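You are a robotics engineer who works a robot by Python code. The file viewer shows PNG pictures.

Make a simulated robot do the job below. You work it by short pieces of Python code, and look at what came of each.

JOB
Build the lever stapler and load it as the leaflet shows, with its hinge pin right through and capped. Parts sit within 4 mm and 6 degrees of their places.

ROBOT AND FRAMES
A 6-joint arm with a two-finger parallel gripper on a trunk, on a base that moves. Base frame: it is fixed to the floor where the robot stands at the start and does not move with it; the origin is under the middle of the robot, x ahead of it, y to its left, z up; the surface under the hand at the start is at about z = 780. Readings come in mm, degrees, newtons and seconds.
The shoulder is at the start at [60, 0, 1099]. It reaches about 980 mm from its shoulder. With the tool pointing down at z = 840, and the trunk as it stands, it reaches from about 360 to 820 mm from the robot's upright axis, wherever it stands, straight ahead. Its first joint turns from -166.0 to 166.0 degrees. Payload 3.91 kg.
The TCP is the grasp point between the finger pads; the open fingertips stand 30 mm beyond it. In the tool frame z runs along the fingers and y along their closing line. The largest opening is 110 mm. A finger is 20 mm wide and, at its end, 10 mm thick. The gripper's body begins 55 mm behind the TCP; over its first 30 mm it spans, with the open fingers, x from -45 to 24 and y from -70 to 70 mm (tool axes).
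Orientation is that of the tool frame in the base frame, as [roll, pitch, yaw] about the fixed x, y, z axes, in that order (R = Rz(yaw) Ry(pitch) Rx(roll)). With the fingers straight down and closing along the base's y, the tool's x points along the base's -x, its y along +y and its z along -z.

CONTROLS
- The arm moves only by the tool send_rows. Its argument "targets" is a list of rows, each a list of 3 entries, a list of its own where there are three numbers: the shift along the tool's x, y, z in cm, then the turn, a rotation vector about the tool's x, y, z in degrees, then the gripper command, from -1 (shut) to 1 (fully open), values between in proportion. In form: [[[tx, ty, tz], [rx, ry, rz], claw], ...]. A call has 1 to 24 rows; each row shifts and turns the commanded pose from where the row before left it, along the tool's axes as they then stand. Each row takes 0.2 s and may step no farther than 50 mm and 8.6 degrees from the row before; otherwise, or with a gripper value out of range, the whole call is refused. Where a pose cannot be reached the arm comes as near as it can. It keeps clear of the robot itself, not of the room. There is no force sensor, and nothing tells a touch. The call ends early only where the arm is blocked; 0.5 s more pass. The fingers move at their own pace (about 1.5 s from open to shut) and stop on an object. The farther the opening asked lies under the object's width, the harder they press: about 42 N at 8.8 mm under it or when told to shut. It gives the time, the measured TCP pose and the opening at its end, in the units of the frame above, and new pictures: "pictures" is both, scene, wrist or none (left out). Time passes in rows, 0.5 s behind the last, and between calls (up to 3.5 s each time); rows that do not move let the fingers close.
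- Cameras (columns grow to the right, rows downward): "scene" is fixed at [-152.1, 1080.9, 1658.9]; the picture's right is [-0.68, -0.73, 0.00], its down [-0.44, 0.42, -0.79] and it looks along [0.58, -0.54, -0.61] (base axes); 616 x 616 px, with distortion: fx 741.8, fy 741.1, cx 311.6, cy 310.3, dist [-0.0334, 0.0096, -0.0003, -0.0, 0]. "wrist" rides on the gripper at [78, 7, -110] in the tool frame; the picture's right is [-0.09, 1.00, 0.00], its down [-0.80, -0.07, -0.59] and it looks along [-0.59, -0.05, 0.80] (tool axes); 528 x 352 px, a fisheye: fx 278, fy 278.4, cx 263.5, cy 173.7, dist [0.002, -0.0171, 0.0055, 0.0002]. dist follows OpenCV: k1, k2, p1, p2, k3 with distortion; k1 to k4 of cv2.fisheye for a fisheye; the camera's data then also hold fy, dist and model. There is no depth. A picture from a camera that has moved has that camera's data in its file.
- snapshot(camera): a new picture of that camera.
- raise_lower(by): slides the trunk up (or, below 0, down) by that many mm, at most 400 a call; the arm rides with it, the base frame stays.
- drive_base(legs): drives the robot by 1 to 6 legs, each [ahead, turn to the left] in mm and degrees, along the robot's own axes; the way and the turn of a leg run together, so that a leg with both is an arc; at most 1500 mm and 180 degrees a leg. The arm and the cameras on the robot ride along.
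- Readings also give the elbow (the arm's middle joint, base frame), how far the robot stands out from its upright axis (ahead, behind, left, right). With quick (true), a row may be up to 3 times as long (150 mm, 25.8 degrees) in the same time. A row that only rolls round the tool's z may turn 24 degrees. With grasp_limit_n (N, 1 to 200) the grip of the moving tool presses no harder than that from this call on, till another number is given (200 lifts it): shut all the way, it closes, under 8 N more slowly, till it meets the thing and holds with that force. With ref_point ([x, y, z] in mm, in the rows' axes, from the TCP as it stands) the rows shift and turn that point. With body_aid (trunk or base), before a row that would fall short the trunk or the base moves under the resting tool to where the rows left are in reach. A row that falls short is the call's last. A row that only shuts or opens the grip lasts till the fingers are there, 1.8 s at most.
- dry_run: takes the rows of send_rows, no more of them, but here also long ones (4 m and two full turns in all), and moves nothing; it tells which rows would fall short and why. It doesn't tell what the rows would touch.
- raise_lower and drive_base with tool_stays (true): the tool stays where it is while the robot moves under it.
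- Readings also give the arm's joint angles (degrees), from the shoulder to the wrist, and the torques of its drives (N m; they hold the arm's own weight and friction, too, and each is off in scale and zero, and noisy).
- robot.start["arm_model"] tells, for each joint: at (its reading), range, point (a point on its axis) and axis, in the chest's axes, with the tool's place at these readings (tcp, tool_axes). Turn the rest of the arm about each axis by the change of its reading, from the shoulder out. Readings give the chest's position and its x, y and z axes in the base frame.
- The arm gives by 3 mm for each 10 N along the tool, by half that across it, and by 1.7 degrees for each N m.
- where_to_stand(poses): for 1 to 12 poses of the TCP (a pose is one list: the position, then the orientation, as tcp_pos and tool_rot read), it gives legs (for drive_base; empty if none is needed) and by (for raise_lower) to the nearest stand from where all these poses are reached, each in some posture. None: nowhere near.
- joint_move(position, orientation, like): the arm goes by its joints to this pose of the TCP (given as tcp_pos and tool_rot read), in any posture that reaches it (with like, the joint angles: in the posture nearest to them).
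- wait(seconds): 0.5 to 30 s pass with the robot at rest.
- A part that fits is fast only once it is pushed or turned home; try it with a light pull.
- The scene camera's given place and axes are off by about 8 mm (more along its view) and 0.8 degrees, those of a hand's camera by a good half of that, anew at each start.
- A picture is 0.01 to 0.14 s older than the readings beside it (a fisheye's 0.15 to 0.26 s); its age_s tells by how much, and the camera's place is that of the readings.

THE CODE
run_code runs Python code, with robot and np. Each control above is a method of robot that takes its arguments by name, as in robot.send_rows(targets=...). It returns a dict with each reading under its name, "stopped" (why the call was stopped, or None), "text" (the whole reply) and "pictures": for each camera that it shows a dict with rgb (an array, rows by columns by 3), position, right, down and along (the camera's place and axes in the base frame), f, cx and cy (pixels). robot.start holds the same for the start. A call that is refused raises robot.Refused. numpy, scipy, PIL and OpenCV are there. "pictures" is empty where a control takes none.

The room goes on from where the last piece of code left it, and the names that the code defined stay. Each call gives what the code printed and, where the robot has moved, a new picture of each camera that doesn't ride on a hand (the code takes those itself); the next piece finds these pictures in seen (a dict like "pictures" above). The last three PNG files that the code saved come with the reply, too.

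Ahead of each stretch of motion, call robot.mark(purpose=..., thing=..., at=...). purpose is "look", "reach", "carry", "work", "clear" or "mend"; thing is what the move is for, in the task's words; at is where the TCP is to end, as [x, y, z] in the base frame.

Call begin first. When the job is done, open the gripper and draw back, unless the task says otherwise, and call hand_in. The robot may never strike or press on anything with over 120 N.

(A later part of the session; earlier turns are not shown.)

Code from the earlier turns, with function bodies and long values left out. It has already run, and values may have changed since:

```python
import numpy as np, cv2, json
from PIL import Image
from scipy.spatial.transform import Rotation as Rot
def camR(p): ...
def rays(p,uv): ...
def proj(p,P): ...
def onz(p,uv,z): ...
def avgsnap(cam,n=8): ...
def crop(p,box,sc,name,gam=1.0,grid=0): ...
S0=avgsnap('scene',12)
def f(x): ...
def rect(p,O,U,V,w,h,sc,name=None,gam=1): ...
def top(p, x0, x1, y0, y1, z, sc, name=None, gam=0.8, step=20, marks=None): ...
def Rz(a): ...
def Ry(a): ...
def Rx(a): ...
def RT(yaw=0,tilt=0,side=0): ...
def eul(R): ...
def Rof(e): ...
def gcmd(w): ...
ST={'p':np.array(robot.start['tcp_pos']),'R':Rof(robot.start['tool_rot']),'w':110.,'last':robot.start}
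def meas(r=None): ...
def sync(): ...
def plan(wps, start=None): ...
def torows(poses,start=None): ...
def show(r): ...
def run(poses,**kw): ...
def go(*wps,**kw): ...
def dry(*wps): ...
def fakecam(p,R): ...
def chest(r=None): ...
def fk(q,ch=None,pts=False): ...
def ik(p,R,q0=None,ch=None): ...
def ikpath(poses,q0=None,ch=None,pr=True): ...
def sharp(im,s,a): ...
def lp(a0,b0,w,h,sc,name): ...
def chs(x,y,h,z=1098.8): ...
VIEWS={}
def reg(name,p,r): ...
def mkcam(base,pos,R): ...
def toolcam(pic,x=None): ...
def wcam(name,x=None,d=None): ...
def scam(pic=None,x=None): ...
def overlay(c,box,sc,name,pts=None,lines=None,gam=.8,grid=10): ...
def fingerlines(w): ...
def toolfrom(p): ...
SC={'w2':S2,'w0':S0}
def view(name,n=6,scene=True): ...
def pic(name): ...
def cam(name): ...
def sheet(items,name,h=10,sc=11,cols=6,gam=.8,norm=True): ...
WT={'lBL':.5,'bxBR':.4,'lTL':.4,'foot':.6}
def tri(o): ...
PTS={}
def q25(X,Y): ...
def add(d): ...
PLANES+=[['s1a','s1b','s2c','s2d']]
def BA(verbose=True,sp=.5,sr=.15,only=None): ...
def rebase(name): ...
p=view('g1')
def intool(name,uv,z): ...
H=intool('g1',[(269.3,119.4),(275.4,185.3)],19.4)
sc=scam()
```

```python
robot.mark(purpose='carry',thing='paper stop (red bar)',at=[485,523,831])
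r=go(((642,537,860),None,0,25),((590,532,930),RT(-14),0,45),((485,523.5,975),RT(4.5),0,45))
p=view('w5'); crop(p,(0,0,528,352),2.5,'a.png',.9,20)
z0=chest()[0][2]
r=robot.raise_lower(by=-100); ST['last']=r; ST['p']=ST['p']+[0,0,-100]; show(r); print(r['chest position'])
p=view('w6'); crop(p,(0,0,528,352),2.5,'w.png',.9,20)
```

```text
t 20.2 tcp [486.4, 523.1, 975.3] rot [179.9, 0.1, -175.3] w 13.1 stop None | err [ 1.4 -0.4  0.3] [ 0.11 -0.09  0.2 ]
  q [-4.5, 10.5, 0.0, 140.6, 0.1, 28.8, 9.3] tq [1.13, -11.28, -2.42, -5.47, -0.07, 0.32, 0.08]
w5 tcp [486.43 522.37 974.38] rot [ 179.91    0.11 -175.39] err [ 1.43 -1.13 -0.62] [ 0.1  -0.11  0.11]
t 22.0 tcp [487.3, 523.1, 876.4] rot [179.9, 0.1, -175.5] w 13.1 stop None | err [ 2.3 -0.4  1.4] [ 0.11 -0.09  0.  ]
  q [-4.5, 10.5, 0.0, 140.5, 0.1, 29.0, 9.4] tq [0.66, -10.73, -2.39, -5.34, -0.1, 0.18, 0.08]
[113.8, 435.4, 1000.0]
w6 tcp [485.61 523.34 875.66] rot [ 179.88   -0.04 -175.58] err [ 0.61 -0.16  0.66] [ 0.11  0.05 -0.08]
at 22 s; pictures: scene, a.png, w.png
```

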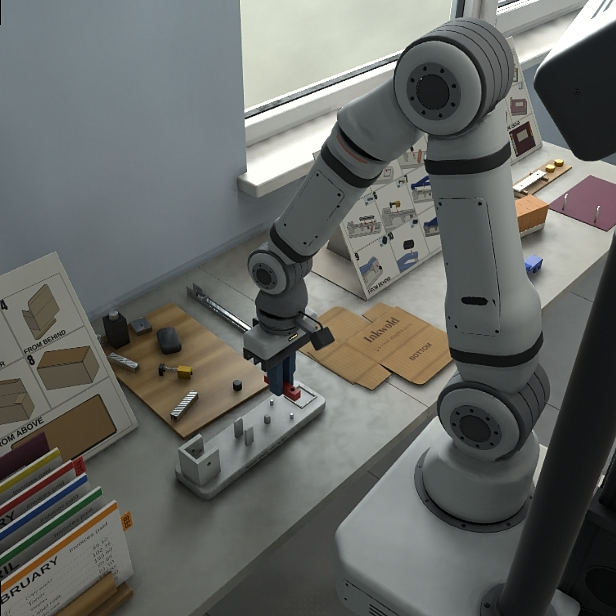

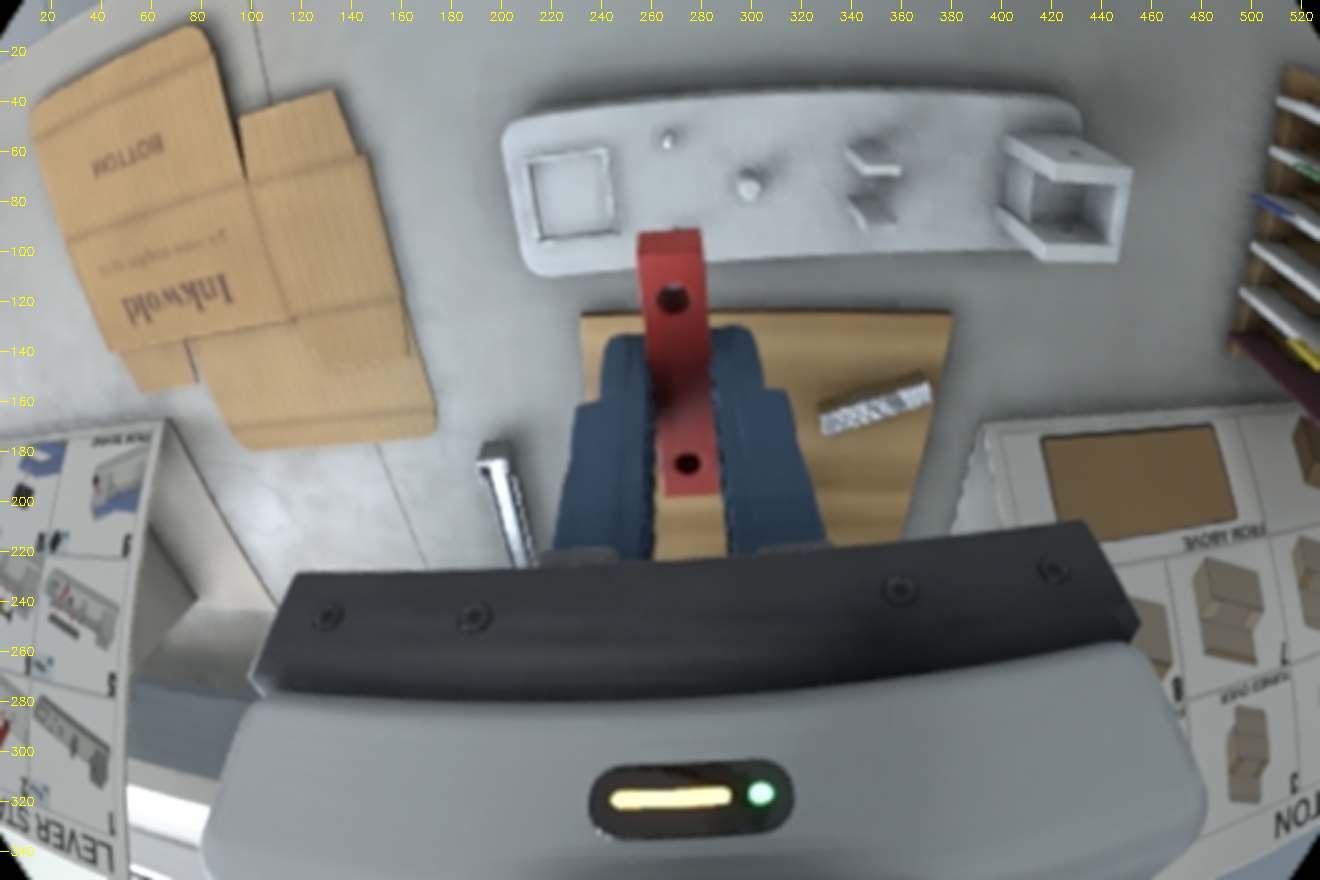

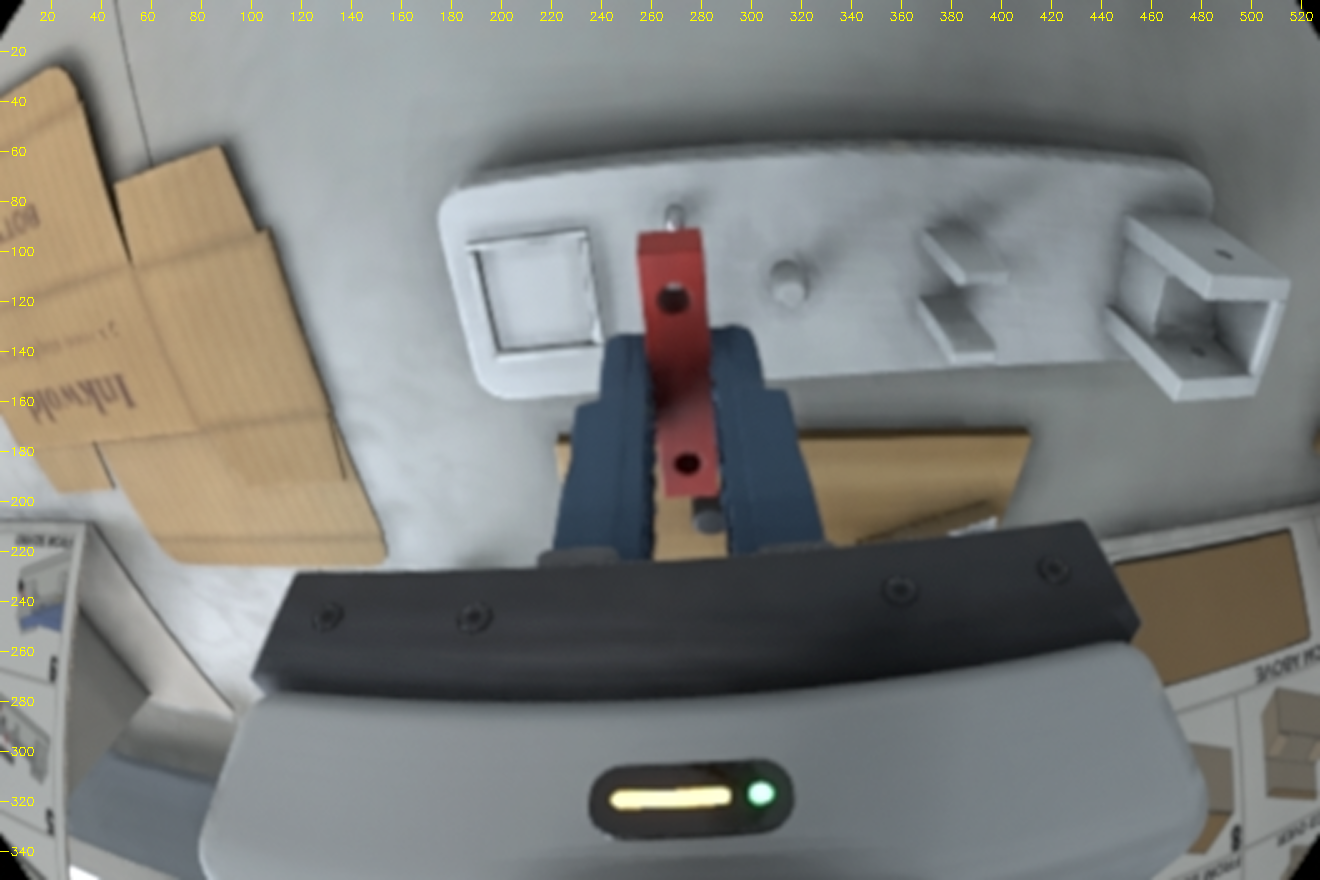

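```python
def ncrop(vn,box,sc,name,lo=None,hi=None,gam=1,sh=0):
    im=pic(vn)['rgb'].astype(np.float32); sub=im[box[1]:box[3],box[0]:box[2]]
    if sh: im=im+sh*(im-cv2.GaussianBlur(im,(0,0),1.2))
    lo=np.percentile(sub,1) if lo is None else lo; hi=np.percentile(sub,99.8) if hi is None else hi
    return crop((np.clip((im-lo)/(hi-lo),0,1)*255).astype(np.uint8),box,sc,name,gam,10)
a=ncrop('w6',(175,70,335,150),9,'a.png',70,220,sh=.7); b=ncrop('w5',(195,40,315,100),12,'a.png',70,220,sh=.7)
Image.fromarray(np.vstack([a,b])).save('a.png')
a=ncrop('w6',(360,80,520,170),9,'b.png',sh=.7); b=ncrop('w5',(335,45,455,110),12,'b.png',sh=.7)
Image.fromarray(np.vstack([a,b])).save('b.png')
```

```text
at 22 s; pictures: a.png, b.png
```

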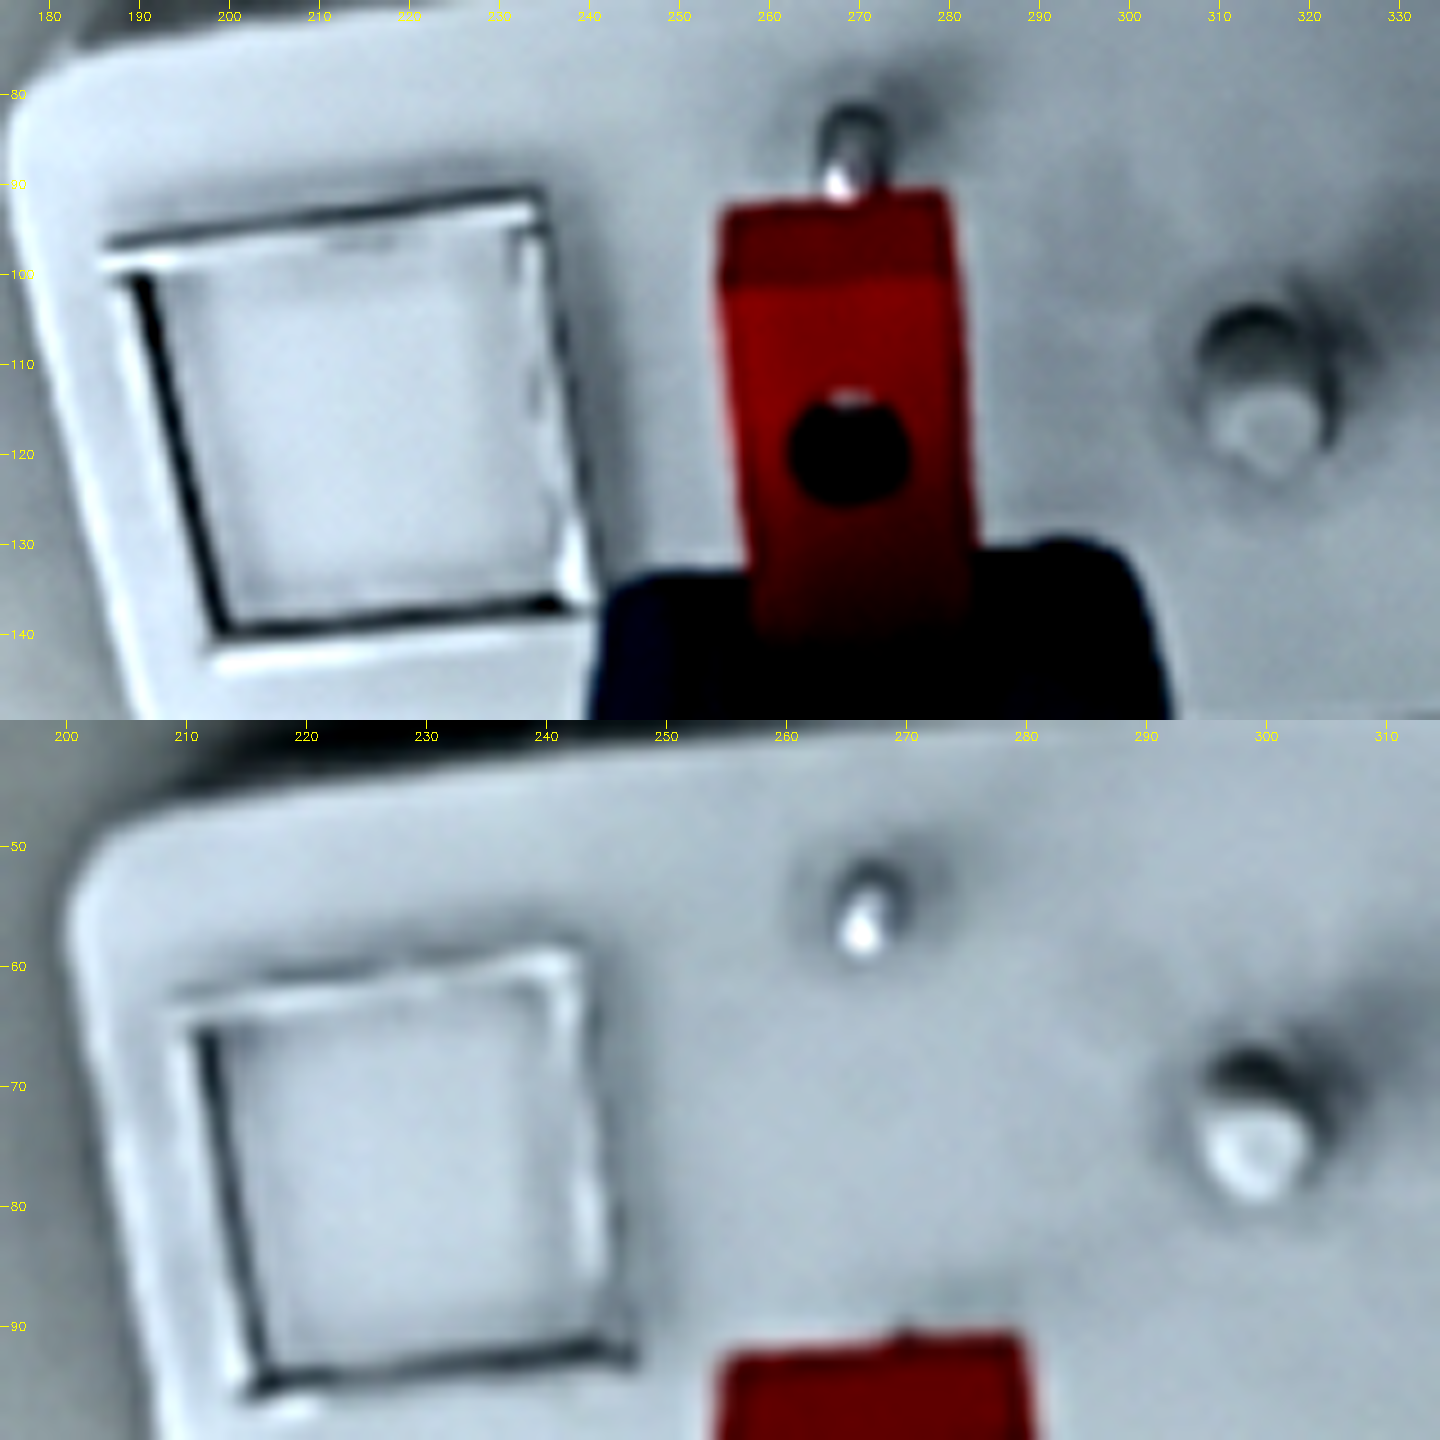

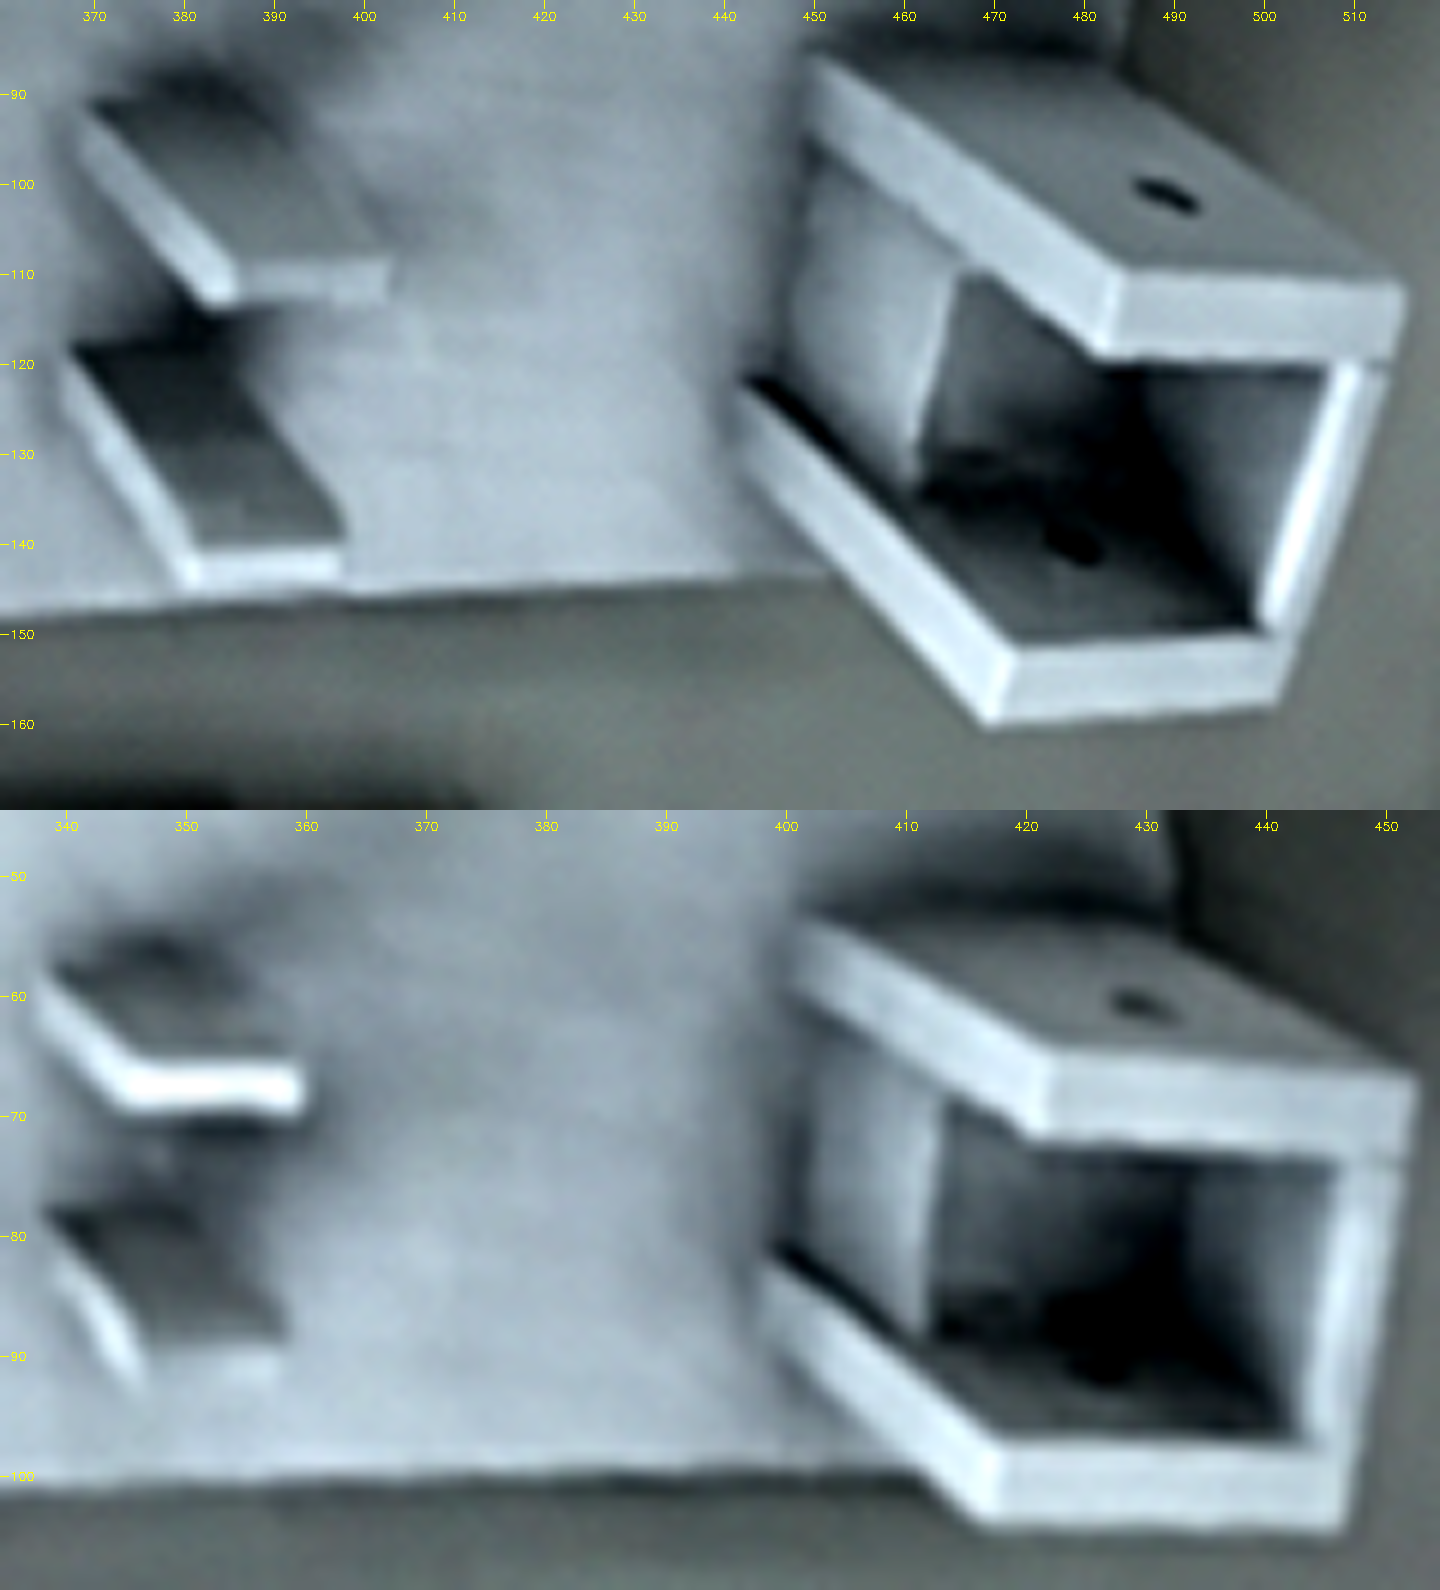

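```python
def cv(o,sc,yo=0): return lambda X,Y:(o[0]+(X+.5)/sc-.5,o[1]+(Y-yo+.5)/sc-.5)
a6=cv((175,70),9); a5=cv((195,40),12,720); b6=cv((360,80),9); b5=cv((335,45),12,810)
NEW={'pgN0':{'w6':a6(854,138),'w5':a5(869,893),'S':(291.1,417.6)},
'pgN1':{'w5':a5(866,930),'S':(291.2,413.5)},
'sp0':{'w6':a6(1256,358),'w5':a5(1253,1095),'S':(266.9,421.3)},
'sp1':{'w6':a6(1268,428),'w5':a5(1258,1153),'S':(266.9,415.5)},
'frFF':{'w6':a6(214,647),'w5':a5(250,1397),'S':(298.6,385.2)},
'frNF':{'w6':a6(132,273),'w5':a5(196,1027),'S':(314.8,395.5)},
'hNF':{'w6':b6(1122,268),'w5':b5(1050,1045),'S':(218,448.3)},
'hNR':{'w6':b6(1408,284),'w5':b5(1418,1074),'S':(197.4,463.7)},
'hFF':{'w6':b6(988,729),'w5':b5(987,1531),'S':(198.8,433)},
'hFR':{'w6':b6(1279,704),'w5':b5(1346,1535),'S':(177.5,448.2)},
'hFFi':{'w6':b6(1015,646),'w5':b5(1000,1438),'S':(202,435.5)},
'hNFi':{'w6':b6(1100,359),'w5':b5(1034,1139),'S':(214.7,445.5)},
'hFRi':{'w6':b6(1262,632),'w5':b5(1303,1441),'S':(183,449)},
'hoN':{'w6':b6(1167,196),'w5':b5(1142,1006),'S':(208.7,463.2)},
'hoF':{'w6':b6(1074,546),'w5':b5(1100,1367),'S':(193,450)},
'poN':{'w6':b6(308,281),'w5':b5(214,1088),'S':(248.6,427.6)},
'poF':{'w6':b6(268,568),'w5':b5(212,1370),'S':(237.6,419.3)}}
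add(NEW)
PLANES+=[['hNF','hNR','hFF','hFR','hFFi','hNFi','hFRi'],['hoN','hoF'],['poN','poF'],['pgN0','sp0'],['frFF','frNF']]
WT.update({'pgN0':.6,'sp0':.6,'frFF':.7,'frNF':.7})
N2={'bNR':{'w5':q25(582,313),'w6':q25(556,436),'g1':q25(274,185)},'bNL':{'w5':q25(952,313),'w6':q25(1031,433)},
'cflap':{'w5':q25(196,382),'w6':q25(113,489),'g1':q25(45,552)},'cnotch':{'w5':q25(186,340),'w6':q25(95,442),'g1':q25(5,510)},
'lBL':{'w5':q25(167,418),'w6':q25(89,521),'g1':q25(60,605)},'cap':{'w6':q25(709,519),'g1':q25(522,157)},
's1a':{'g1':q25(863,117),'w5':q25(820,418)},'s1b':{'g1':q25(906,159),'w5':q25(825,437)},'s2c':{'g1':q25(1146,569)},'s2d':{'g1':q25(1172,550)},'bxf':{'g1':q25(1255,504)},'py':{'g1':q25(922,418)}}
sheet([(v,k,uv) for k,o in N2.items() for v,uv in o.items()],'a.png')
```

```text
at 22 s; pictures: a.png
```

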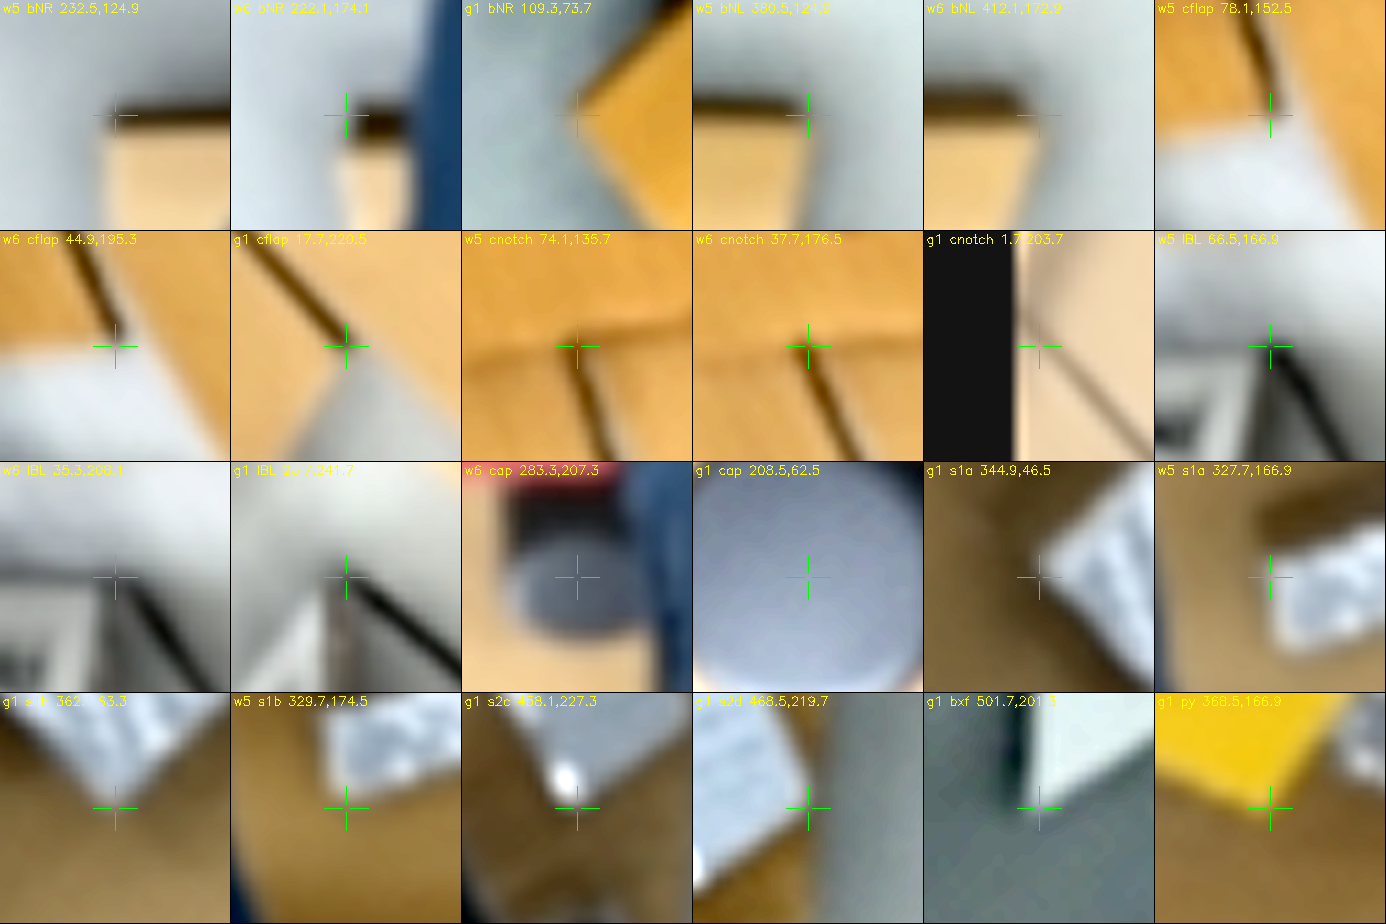

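```python
add({'bNR':{'w5':(231.5,126.3),'w6':(221.5,177.0),'g1':(108.5,73.5)},'bNL':{'w5':(380.9,125.6),'w6':(412.6,173.8)},
'cflap':{'w5':(78.6,152.9),'w6':(45.2,195.6),'g1':(17.9,220.8)},'cnotch':{'w5':(73.3,135.5),'w6':(36.9,176.4)},
'lBL':{'w5':(66.0,166.2),'w6':(35.2,207.9),'g1':(23.0,240.8)},'cap':{'w6':(283.5,208.3)},
's1a':{'g1':(344.3,45.6),'w5':(326.8,165.7)},'s1b':{'g1':(362.2,63.5),'w5':(328.3,174.3)},'s2c':{'g1':(457.8,227.2)},'s2d':{'g1':(468.8,219.5)},'bxf':{'g1':(500.5,202.0)},'py':{'g1':(368.0,167.9)}})
BA(only=list(NEW)+['bNR','cflap','rh1','rh2','cap','anv'])
```

```text
cost 77.6 n 363 w [ 8.22 -3.89 -4.59  0.08 -0.35  0.37] sd [0.61 0.48 0.9  0.16 0.16 0.12] 
s [  5.34  -4.93 -10.49  -0.25   0.79  -0.61] sd [2.95 3.64 3.78 0.16 0.17 0.14] {'a': 9.48, 'z': 30.04, 'b': 0.96}
g1 [-0.06 -1.2  -1.55 -0.13  0.02  0.05]
w2 [-0.79  0.13  0.09  0.07  0.15 -0.03]
w3 [-0.26  0.25 -0.12  0.2   0.12 -0.03]
w4 [ 0.49  0.54  0.53 -0.35  0.03  0.21]
w5 [ 0.58  0.41  0.12  0.16 -0.21 -0.32]
w6 [-0.02 -0.5   0.31 -0.01 -0.02  0.08]
rh1 [624.59 546.61 800.96] [0.61 0.44 1.21]
rh2 [664.78 528.88 800.96] [0.7  0.5  1.21]
cap [582.74 535.2  798.83] [0.56 0.41 1.11]
bNR [554.07 477.53 786.08] [0.54 0.47 1.07]
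anv [821.37 567.24 796.81] [1.55 0.91 1.76]
cflap [584.24 233.12 781.7 ] [0.89 1.22 1.47]
pgN0 [463.12 522.35 797.42] [0.73 0.54 1.52]
pgN1 [464.6  521.72 805.  ] [0.72 0.55 1.5 ]
sp0 [482.38 556.11 797.43] [0.8  0.56 1.51]
sp1 [483.72 555.23 809.12] [0.69 0.46 1.32]
frFF [508.07 464.66 799.21] [0.98 0.69 1.78]
frNF [472.   462.53 799.23] [0.81 0.7  1.78]
hNF [452.87 671.9  846.85] [0.74 0.71 1.08]
hNR [449.86 710.79 846.89] [0.81 0.83 1.08]
hFF [495.93 674.98 846.93] [0.76 0.68 1.08]
hFR [492.77 714.79 846.93] [0.83 0.81 1.08]
hFFi [487.66 674.4  846.92] [0.75 0.67 1.08]
hNFi [460.79 672.23 846.89] [0.74 0.7  1.08]
hFRi [485.26 708.18 846.7 ] [0.82 0.82 1.09]
hoN [451.2  690.86 831.76] [0.78 0.78 1.13]
hoF [485.7  693.43 831.9 ] [0.8  0.74 1.13]
poN [467.3  604.7  830.67] [0.65 0.56 1.12]
poF [491.92 606.8  830.73] [0.69 0.54 1.12]
[('w2', 's1b', [0.7, -0.9]), ('S', 'hFRi', [0.9, -0.2]), ('g1', 'lBL', [0.3, 0.7]), ('w3', 'f-1-1', [0.4, -1.1]), ('w3', 'f1-1', [1.3, 0.6]), ('S:w4', 'f-11', [0.4, -0.9])]
at 22 s; pictures: none, as the robot has not moved
```

```python
def blob(vn,uv,rad,dark=True,ch=None):
    im=pic(vn)['rgb'].astype(float); g=im.mean(2) if ch is None else im[...,ch]
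    uv=np.array(uv,float); yy,xx=np.mgrid[:g.shape[0],:g.shape[1]]
    for i in range(4):
        d=np.hypot(xx-uv[0],yy-uv[1]); m=d<rad; ring=(d>=rad-1.5)&m; core=d<rad*.35
        bg,fg=np.median(g[ring]),np.median(g[core]); w=np.clip(((g-bg)/(fg-bg)-.3)/.4,0,1)*m
        uv=np.array([(w*xx).sum(),(w*yy).sum()])/w.sum()
    return uv,np.sqrt(w.sum()/np.pi)
for vn in('g1','w5','w6'):
    h=[blob(vn,(269,119.5),9.5,ch=0),blob(vn,(275,185.3),8,ch=0)]; print(vn,h)
H=intool('w6',[h[0][0],h[1][0]],17.8); print(H,np.linalg.norm(H[0]-H[1]))
BY=4.5; BU=Rz(BY)@[1,0,0]; BV=Rz(BY)@[0,1,0]; SP=np.array([483.7,555.2,0])
def B(u,v,z): return SP+BU*u+BV*v+np.array([0,0,z])
def toB(P): 
    P=np.asarray(P)-SP; return np.stack([P@BU,P@BV,P[...,2]],-1)
for k in NEW: print(k,toB(PTS[k]))
def tcpfor(P,R,off): return np.array(P)-R@np.array(off)
Hc=H.mean(0); hy=np.degrees(np.arctan2(H[0,1]-H[1,1],H[0,0]-H[1,0])); print(Hc,hy)
```

```text
g1 [(array([269.27, 119.45]), np.float64(6.17798833222009)), (array([275.4 , 185.03]), np.float64(4.792813934419491))]
w5 [(array([268.97, 120.11]), np.float64(5.988913628103016)), (array([274.49, 185.04]), np.float64(4.667696809743078))]
w6 [(array([269.01, 120.2 ]), np.float64(5.957478687288161)), (array([274.43, 185.03]), np.float64(4.677162273000693))]
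[[ 22.94  -0.08  17.8 ]
 [-20.7   -0.43  17.8 ]] 43.63482572990832
pgN0 [-23.09 -31.14 797.42]
pgN1 [-21.67 -31.88 805.  ]
sp0 [ -1.25   1.01 797.43]
sp1 [  0.02   0.03 809.12]
frFF [ 17.19 -92.17 799.21]
frNF [-18.94 -91.47 799.23]
hNF [-21.58 118.76 846.85]
hNR [-21.53 157.77 846.89]
hFF [ 21.59 118.46 846.93]
hFR [ 21.57 158.38 846.93]
hFFi [ 13.3  118.52 846.92]
hNFi [-13.66 118.47 846.89]
hFRi [ 13.56 152.39 846.7 ]
hoN [-21.75 137.8  831.76]
hoF [ 12.84 137.65 831.9 ]
poN [-12.47  50.64 830.67]
poF [ 12.25  50.79 830.73]
[ 1.12 -0.25 17.8 ] 0.46805355797725534
at 22 s; pictures: none, as the robot has not moved
```

```python
def est(name):
    v=VIEWS[name]; d=v.get('d',np.zeros(6)); return v['tp']+d[:3],Rot.from_rotvec(np.radians(d[3:])).as_matrix()@v['tR']
def nudge(name,g=.5):
    p,R=est(name); ST['p']=ST['p']+g*(p-ST['p']); ST['R']=Rot.from_rotvec(g*Rot.from_matrix(R@ST['R'].T).as_rotvec()).as_matrix()@ST['R']
nudge('w6',.7)
Rp=RT(BY+hy); pp=tcpfor(B(0,-31.9,0),Rp,[Hc[0],Hc[1],0]); pp[2]=841; print(pp)
r=go((pp,Rp,0,18))
p=view('w7')
def circ(c,r,n=24,ax=((1,0,0),(0,1,0))):
    t=np.linspace(0,2*np.pi,n); return np.array(c)+r*(np.cos(t)[:,None]*np.array(ax[0])+np.sin(t)[:,None]*np.array(ax[1]))
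def Bl(pts): return [B(*q) for q in pts]
def baselines():
    L=[circ(B(s*21.8,-31.9,z),2.4) for s in(-1,1) for z in(796.5,805)]+[circ(B(0,0,809.1),4.5)]
    L+=[Bl([(-21.6,118.5,846.9),(-21.6,158.2,846.9),(21.6,158.2,846.9),(21.6,118.5,846.9),(13.5,118.5,846.9),(13.5,152.4,846.9),(-13.5,152.4,846.9),(-13.5,118.5,846.9),(-21.6,118.5,846.9)])]
    L+=[Bl([(s*10.4,42.7,830.7),(s*14.4,42.7,830.7),(s*14.4,58.7,830.7),(s*10.4,58.7,830.7),(s*10.4,42.7,830.7)]) for s in(-1,1)]
    L+=[Bl([(-18,-91.8,799.2),(18,-91.8,799.2),(18,-56,799.2),(-18,-56,799.2),(-18,-91.8,799.2)])]
    return L
_=overlay(wcam('w7'),(150,80,430,200),5,'w.png',lines=baselines(),gam=1)
_=overlay(scam(SC['w7']),(240,365,330,440),13,'a.png',lines=baselines(),gam=1)
```

```text
[487.3  523.75 841.  ]
t 22.9 tcp [489.4, 525.2, 840.5] rot [179.9, 0.1, -174.9] w 13.1 stop None | err [ 2.1   1.45 -0.5 ] [ 0.11 -0.09  0.13]
  q [-4.5, 16.3, 0.0, 141.1, 0.1, 22.5, 8.9] tq [0.71, -12.2, -2.33, -4.51, -0.19, 0.16, 0.15]
w7 tcp [487.73 522.69 840.47] rot [ 179.84   -0.04 -175.01] err [ 0.43 -1.06 -0.53] [0.15 0.05 0.03]
at 23 s; pictures: scene, w.png, a.png
```

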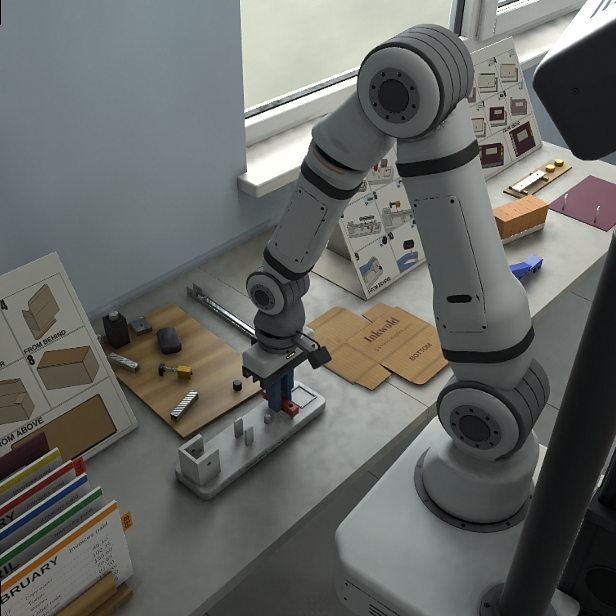

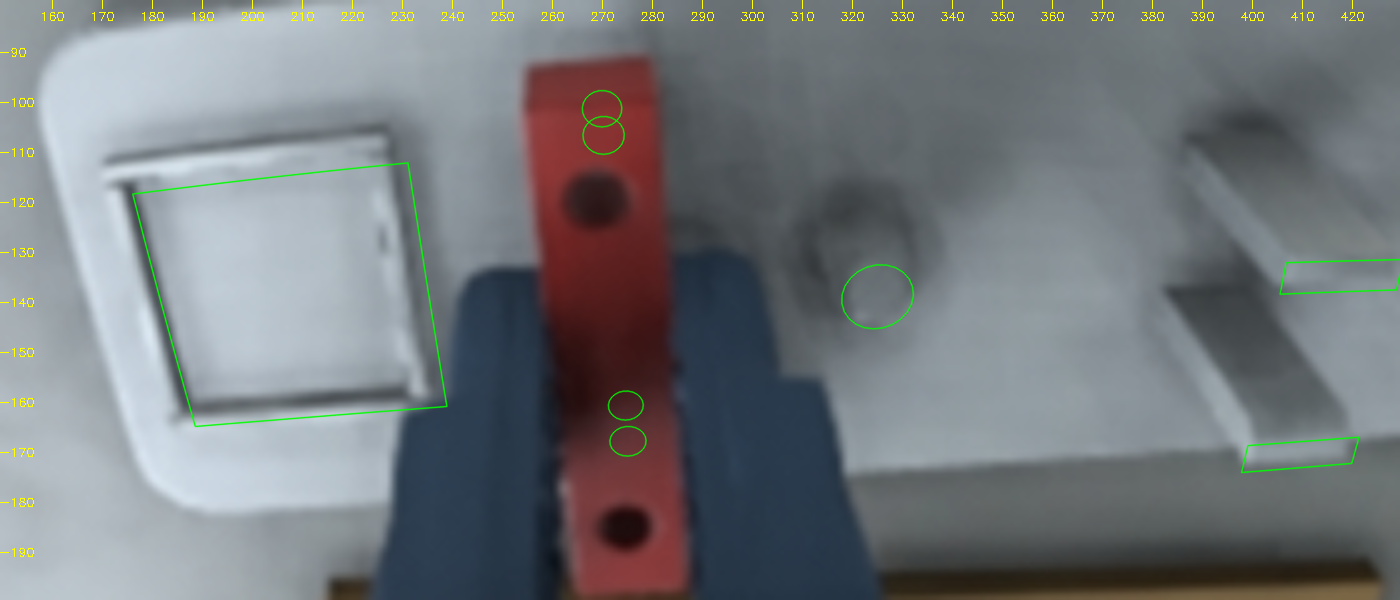

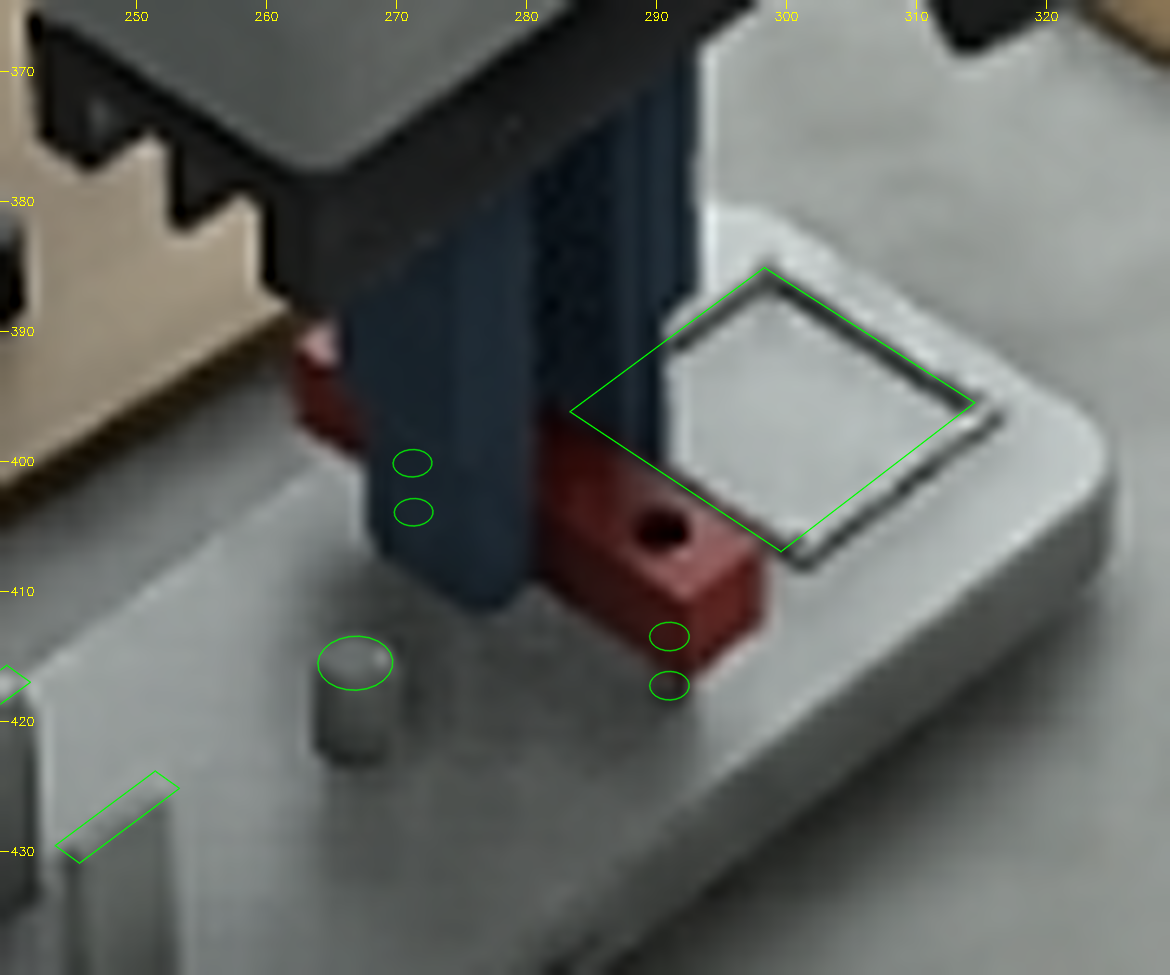

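```python
def guess(vn,keys,name='a.png',h=10,**kw):
    c=cam(vn); G={k:tuple(proj(c,PTS[k])[0].round(1)) for k in keys}
    G={k:uv for k,uv in G.items() if 3<uv[0]<pic(vn)['rgb'].shape[1]-3 and 3<uv[1]<pic(vn)['rgb'].shape[0]-3}
    sheet([(vn,k,uv) for k,uv in G.items()],name,h=h,**kw); return G
G=guess('w7',['frFF','frNF','sp1','poN','poF','bNR','bNL','hNF','hNFi','hFFi','hFF','hoN','hoF','cflap','cnotch'])
print(blob('S:w7',(290.4,405.2),3.6,ch=0))
```

```text
(array([290.37, 405.12]), np.float64(1.8498192550829795))
at 23 s; pictures: a.png
```

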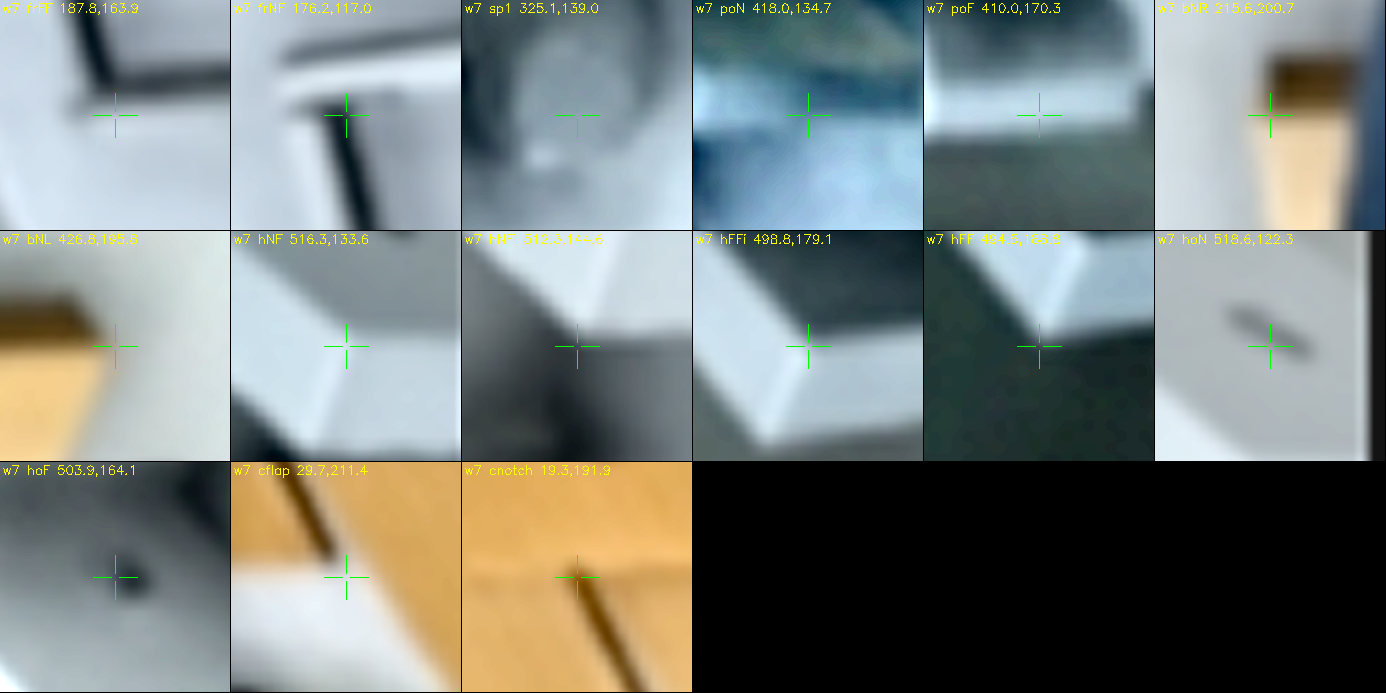

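```python
def addoff(vn,G,off):
    add({k:{vn:(G[k][0]+o[0],G[k][1]+o[1])} for k,o in off.items()})
addoff('w7',G,{'frFF':(-1.4,-1.4),'frNF':(-2.1,-1),'poF':(-.4,-.6),'bNR':(-1,-.3),'bNL':(-.5,-.3),'hNF':(-.1,-1.3),'hNFi':(0,-.7),'hFFi':(-.2,-.9),'hFF':(.1,-.3),'hoN':(0,-1.3),'cflap':(-1,-1.3),'cnotch':(-.5,-.9)})
h=[blob('w7',(269,119.5),9.5,ch=0),blob('w7',(275,185.3),8,ch=0)]; print(h)
add({'hb7':{'w7':tuple(h[0][0]),'S':(290.37,405.12)}})
BA(sp=.8,only=['pgN1','sp1','hb7','hoN','poN','poF','bNR'])
tp,tR=est('w7'); H=intool('w7',[h[0][0],h[1][0]],tp[2]-PTS['hb7'][2]); print(H); print('holes',toB(tp+H@tR.T),'peg',toB(PTS['pgN1']),toB(PTS['sp1']),toB((PTS['poN']+PTS['poF'])/2),'tcp',tp,ST['p'])
```

```text
[(array([269., 120.]), np.float64(6.080379987679409)), (array([274.43, 185.04]), np.float64(4.699412548290913))]
cost 75.9 n 397 w [ 7.96 -3.7  -4.47  0.13 -0.42  0.32] sd [0.62 0.5  0.91 0.17 0.17 0.12] 
s [ 4.94 -3.94 -9.79 -0.24  0.83 -0.64] sd [3.29 3.78 3.97 0.16 0.18 0.14] {'a': 9.47, 'z': 30.04, 'b': 0.92}
g1 [-0.13 -1.42 -1.82 -0.12  0.01  0.06]
w2 [-1.19  0.22  0.33  0.05  0.07 -0.03]
w3 [-0.28  0.21 -0.2   0.18  0.08 -0.02]
w4 [ 0.47  0.39  0.42 -0.33  0.04  0.22]
w5 [ 0.63  0.43  0.35  0.13 -0.14 -0.33]
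w6 [-0.3  -0.78  0.47  0.02 -0.01  0.06]
w7 [ 0.64  0.61 -0.06 -0.04  0.03  0.03]
bNR [554.12 477.25 785.81] [0.62 0.5  1.11]
pgN1 [464.46 521.49 804.79] [0.77 0.59 1.53]
sp1 [483.62 555.01 808.87] [0.73 0.5  1.35]
hoN [451.04 690.8  831.38] [0.81 0.83 1.14]
poN [467.17 604.5  830.56] [0.69 0.6  1.13]
poF [491.84 606.66 830.65] [0.71 0.58 1.13]
hb7 [465.72 521.29 822.04] [0.82 0.51 1.52]
[('w2', 's1b', [0.7, -0.9]), ('S', 'hFRi', [0.9, -0.2]), ('g1', 'lBL', [0.2, 0.8]), ('w3', 'f-1-1', [0.4, -1.1]), ('w3', 'f1-1', [1.3, 0.6]), ('S:w4', 'f-11', [0.3, -0.9])]
[[ 22.74  -0.06  18.37]
 [-21.12  -0.43  18.37]]
holes [[-20.61 -32.39 822.07]
 [ 23.25 -32.36 822.01]] peg [-21.82 -32.1  804.79] [ -0.1   -0.19 808.87] [ -0.23  50.55 830.6 ] tcp [488.36 523.3  840.41] [487.3  523.75 841.  ]
at 23 s; pictures: none, as the robot has not moved
```

```python
p1=ST['p']-1.35*BU+.3*BV
r=go((p1+[0,0,-1],None,0,5),(p1+[0,0,-13.5],None,0,4))
p=view('w8')
def both(vn,wbox,sbox,wsc=5,ssc=13,lines=None):
    overlay(wcam(vn),wbox,wsc,'w.png',lines=lines,gam=.9); overlay(scam(SC[vn]),sbox,ssc,'a.png',lines=lines,gam=.9)
both('w8',(150,80,430,210),(240,365,330,440))
print(blob('S:w8',(290.9,410.5),3.6,ch=0),[blob('w8',(269,119.5),9.5,ch=0),blob('w8',(275,185.3),8,ch=0)])
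```

```text
t 24.1 tcp [487.1, 524.7, 827.8] rot [-180.0, 0.2, -174.9] w 13.1 stop None | err [1.17 0.76 0.3 ] [ 0.02 -0.2   0.13]
  q [-4.7, 18.1, 0.0, 141.7, 0.0, 20.0, 9.1] tq [0.67, -9.9, -2.43, -3.32, -0.11, 0.53, 0.05]
w8 tcp [487.38 523.79 828.59] rot [ 179.94    0.19 -175.06] err [ 1.45 -0.16  1.09] [ 0.08 -0.18 -0.02]
(array([290.9 , 410.93]), np.float64(1.8611718153136003)) [(array([268.99, 119.83]), np.float64(6.151934472949657)), (array([274.44, 185.16]), np.float64(4.632661963378358))]
at 24 s; pictures: scene, w.png, a.png
```

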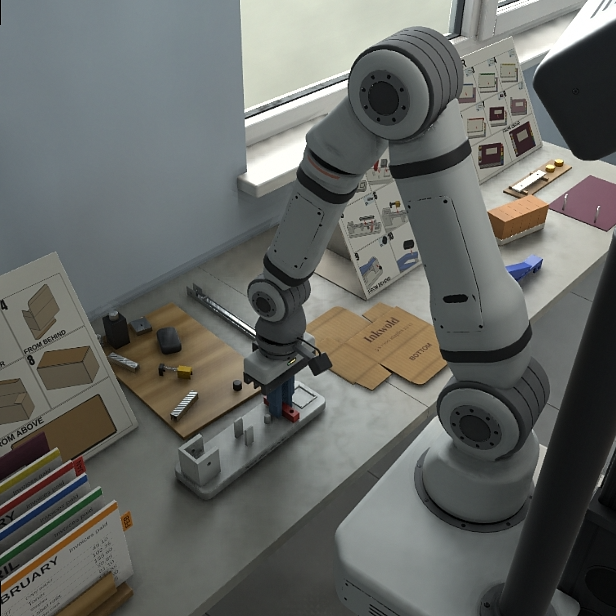

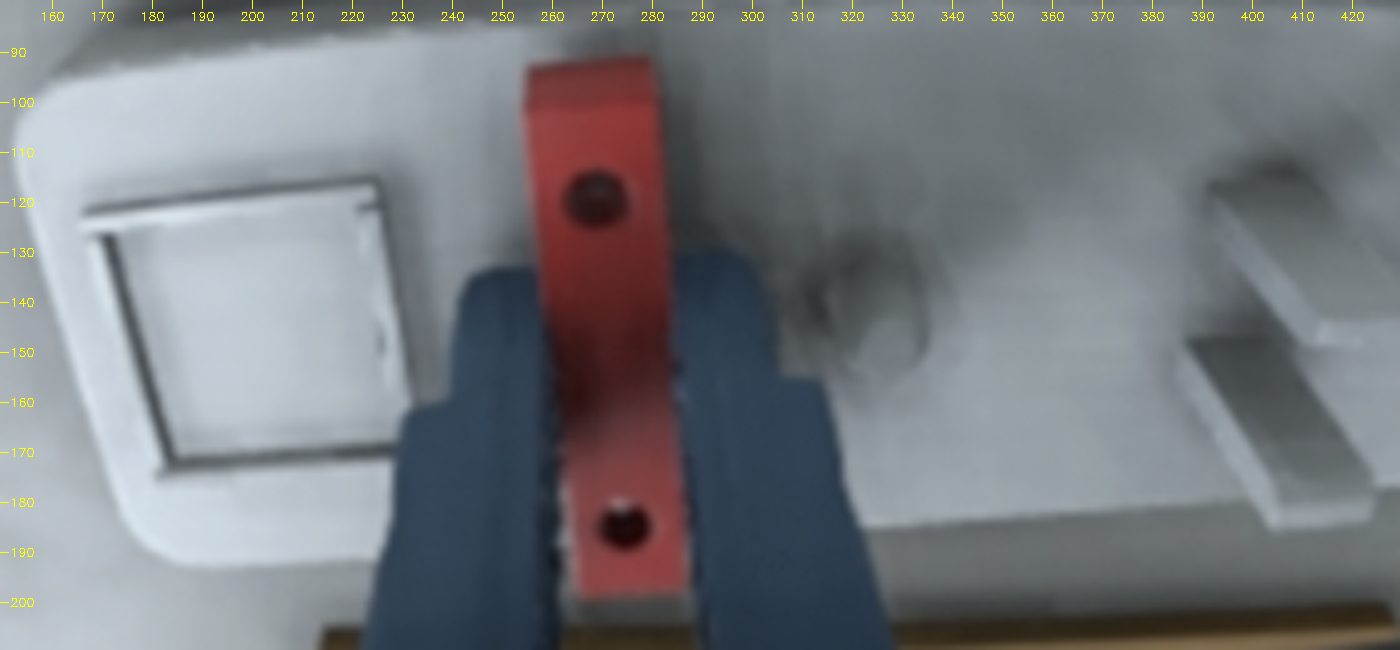

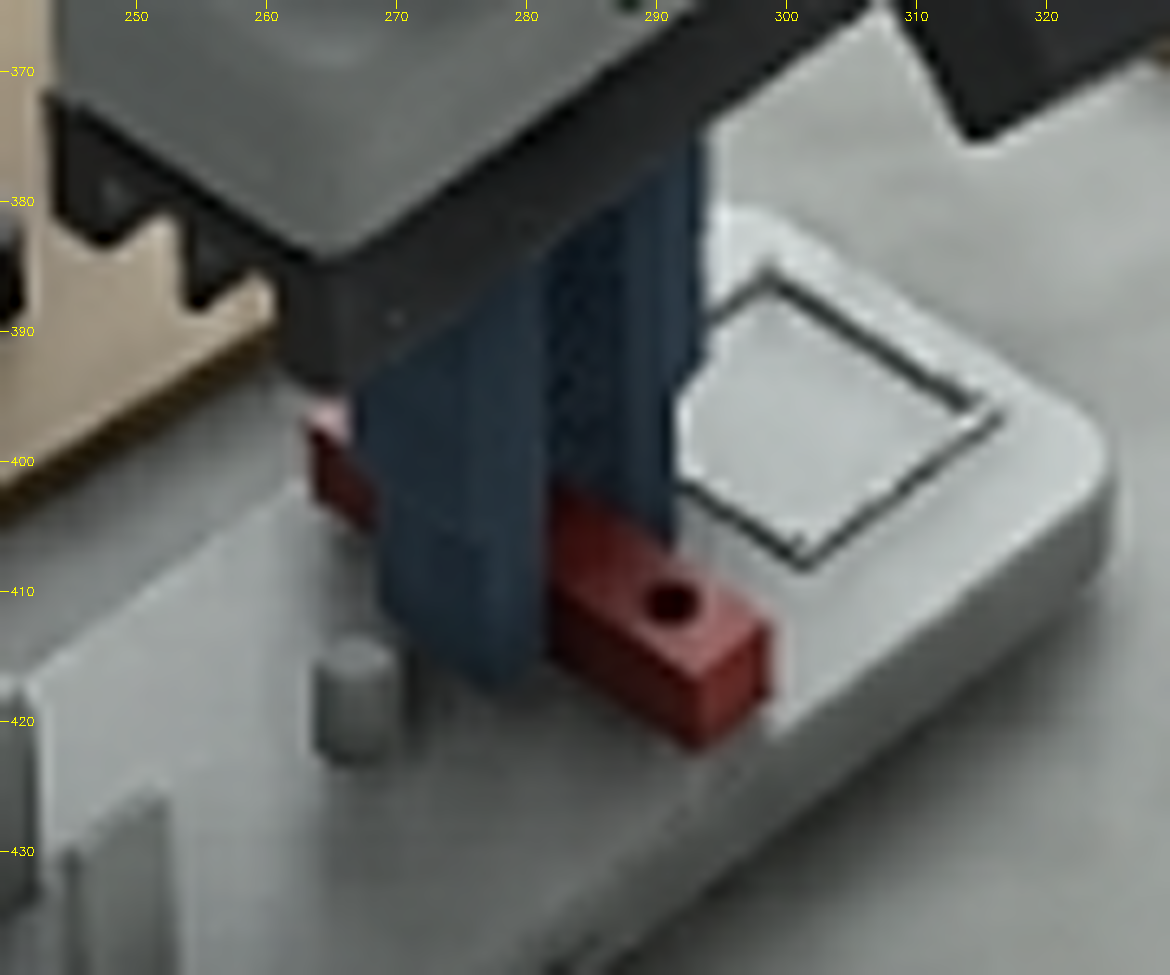

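```python
robot.mark(purpose='work',thing='paper stop (red bar)',at=(ST['p']+[0,0,-3]).tolist())
r=go((ST['p']+[0,0,-3],None,0,3))
print(blob('S:w8',(290.9,410.5),3.6,ch=0)); SC['tmp']=avgsnap('scene',6); print(blob('S:tmp',(290.9,410.5),3.6,ch=0))
def tops(vns,x0,x1,y0,y1,z,sc,name,gam=.6,marks=None,step=10):
    Image.fromarray(np.hstack([top(cam(v),x0,x1,y0,y1,z,sc,None,gam,step,marks) for v in vns])).save(name)
tops(['w2','S'],715,865,520,680,796.8,4.5,'a.png')
tops(['w2','S'],715,865,520,680,786,4.5,'b.png')
```

```text
t 24.5 tcp [487.0, 524.7, 827.8] rot [-180.0, 0.2, -174.9] w 13.1 stop None | err [1.07 0.76 3.3 ] [ 0.02 -0.2   0.13]
  q [-4.7, 18.3, 0.0, 141.6, 0.0, 20.0, 9.1] tq [0.77, -7.44, -2.45, -2.53, -0.2, -0.22, 0.16]
(array([290.9 , 410.93]), np.float64(1.8611718153136003))
(array([290.99, 411.01]), np.float64(1.739663966038218))
at 25 s; pictures: scene, a.png, b.png
```

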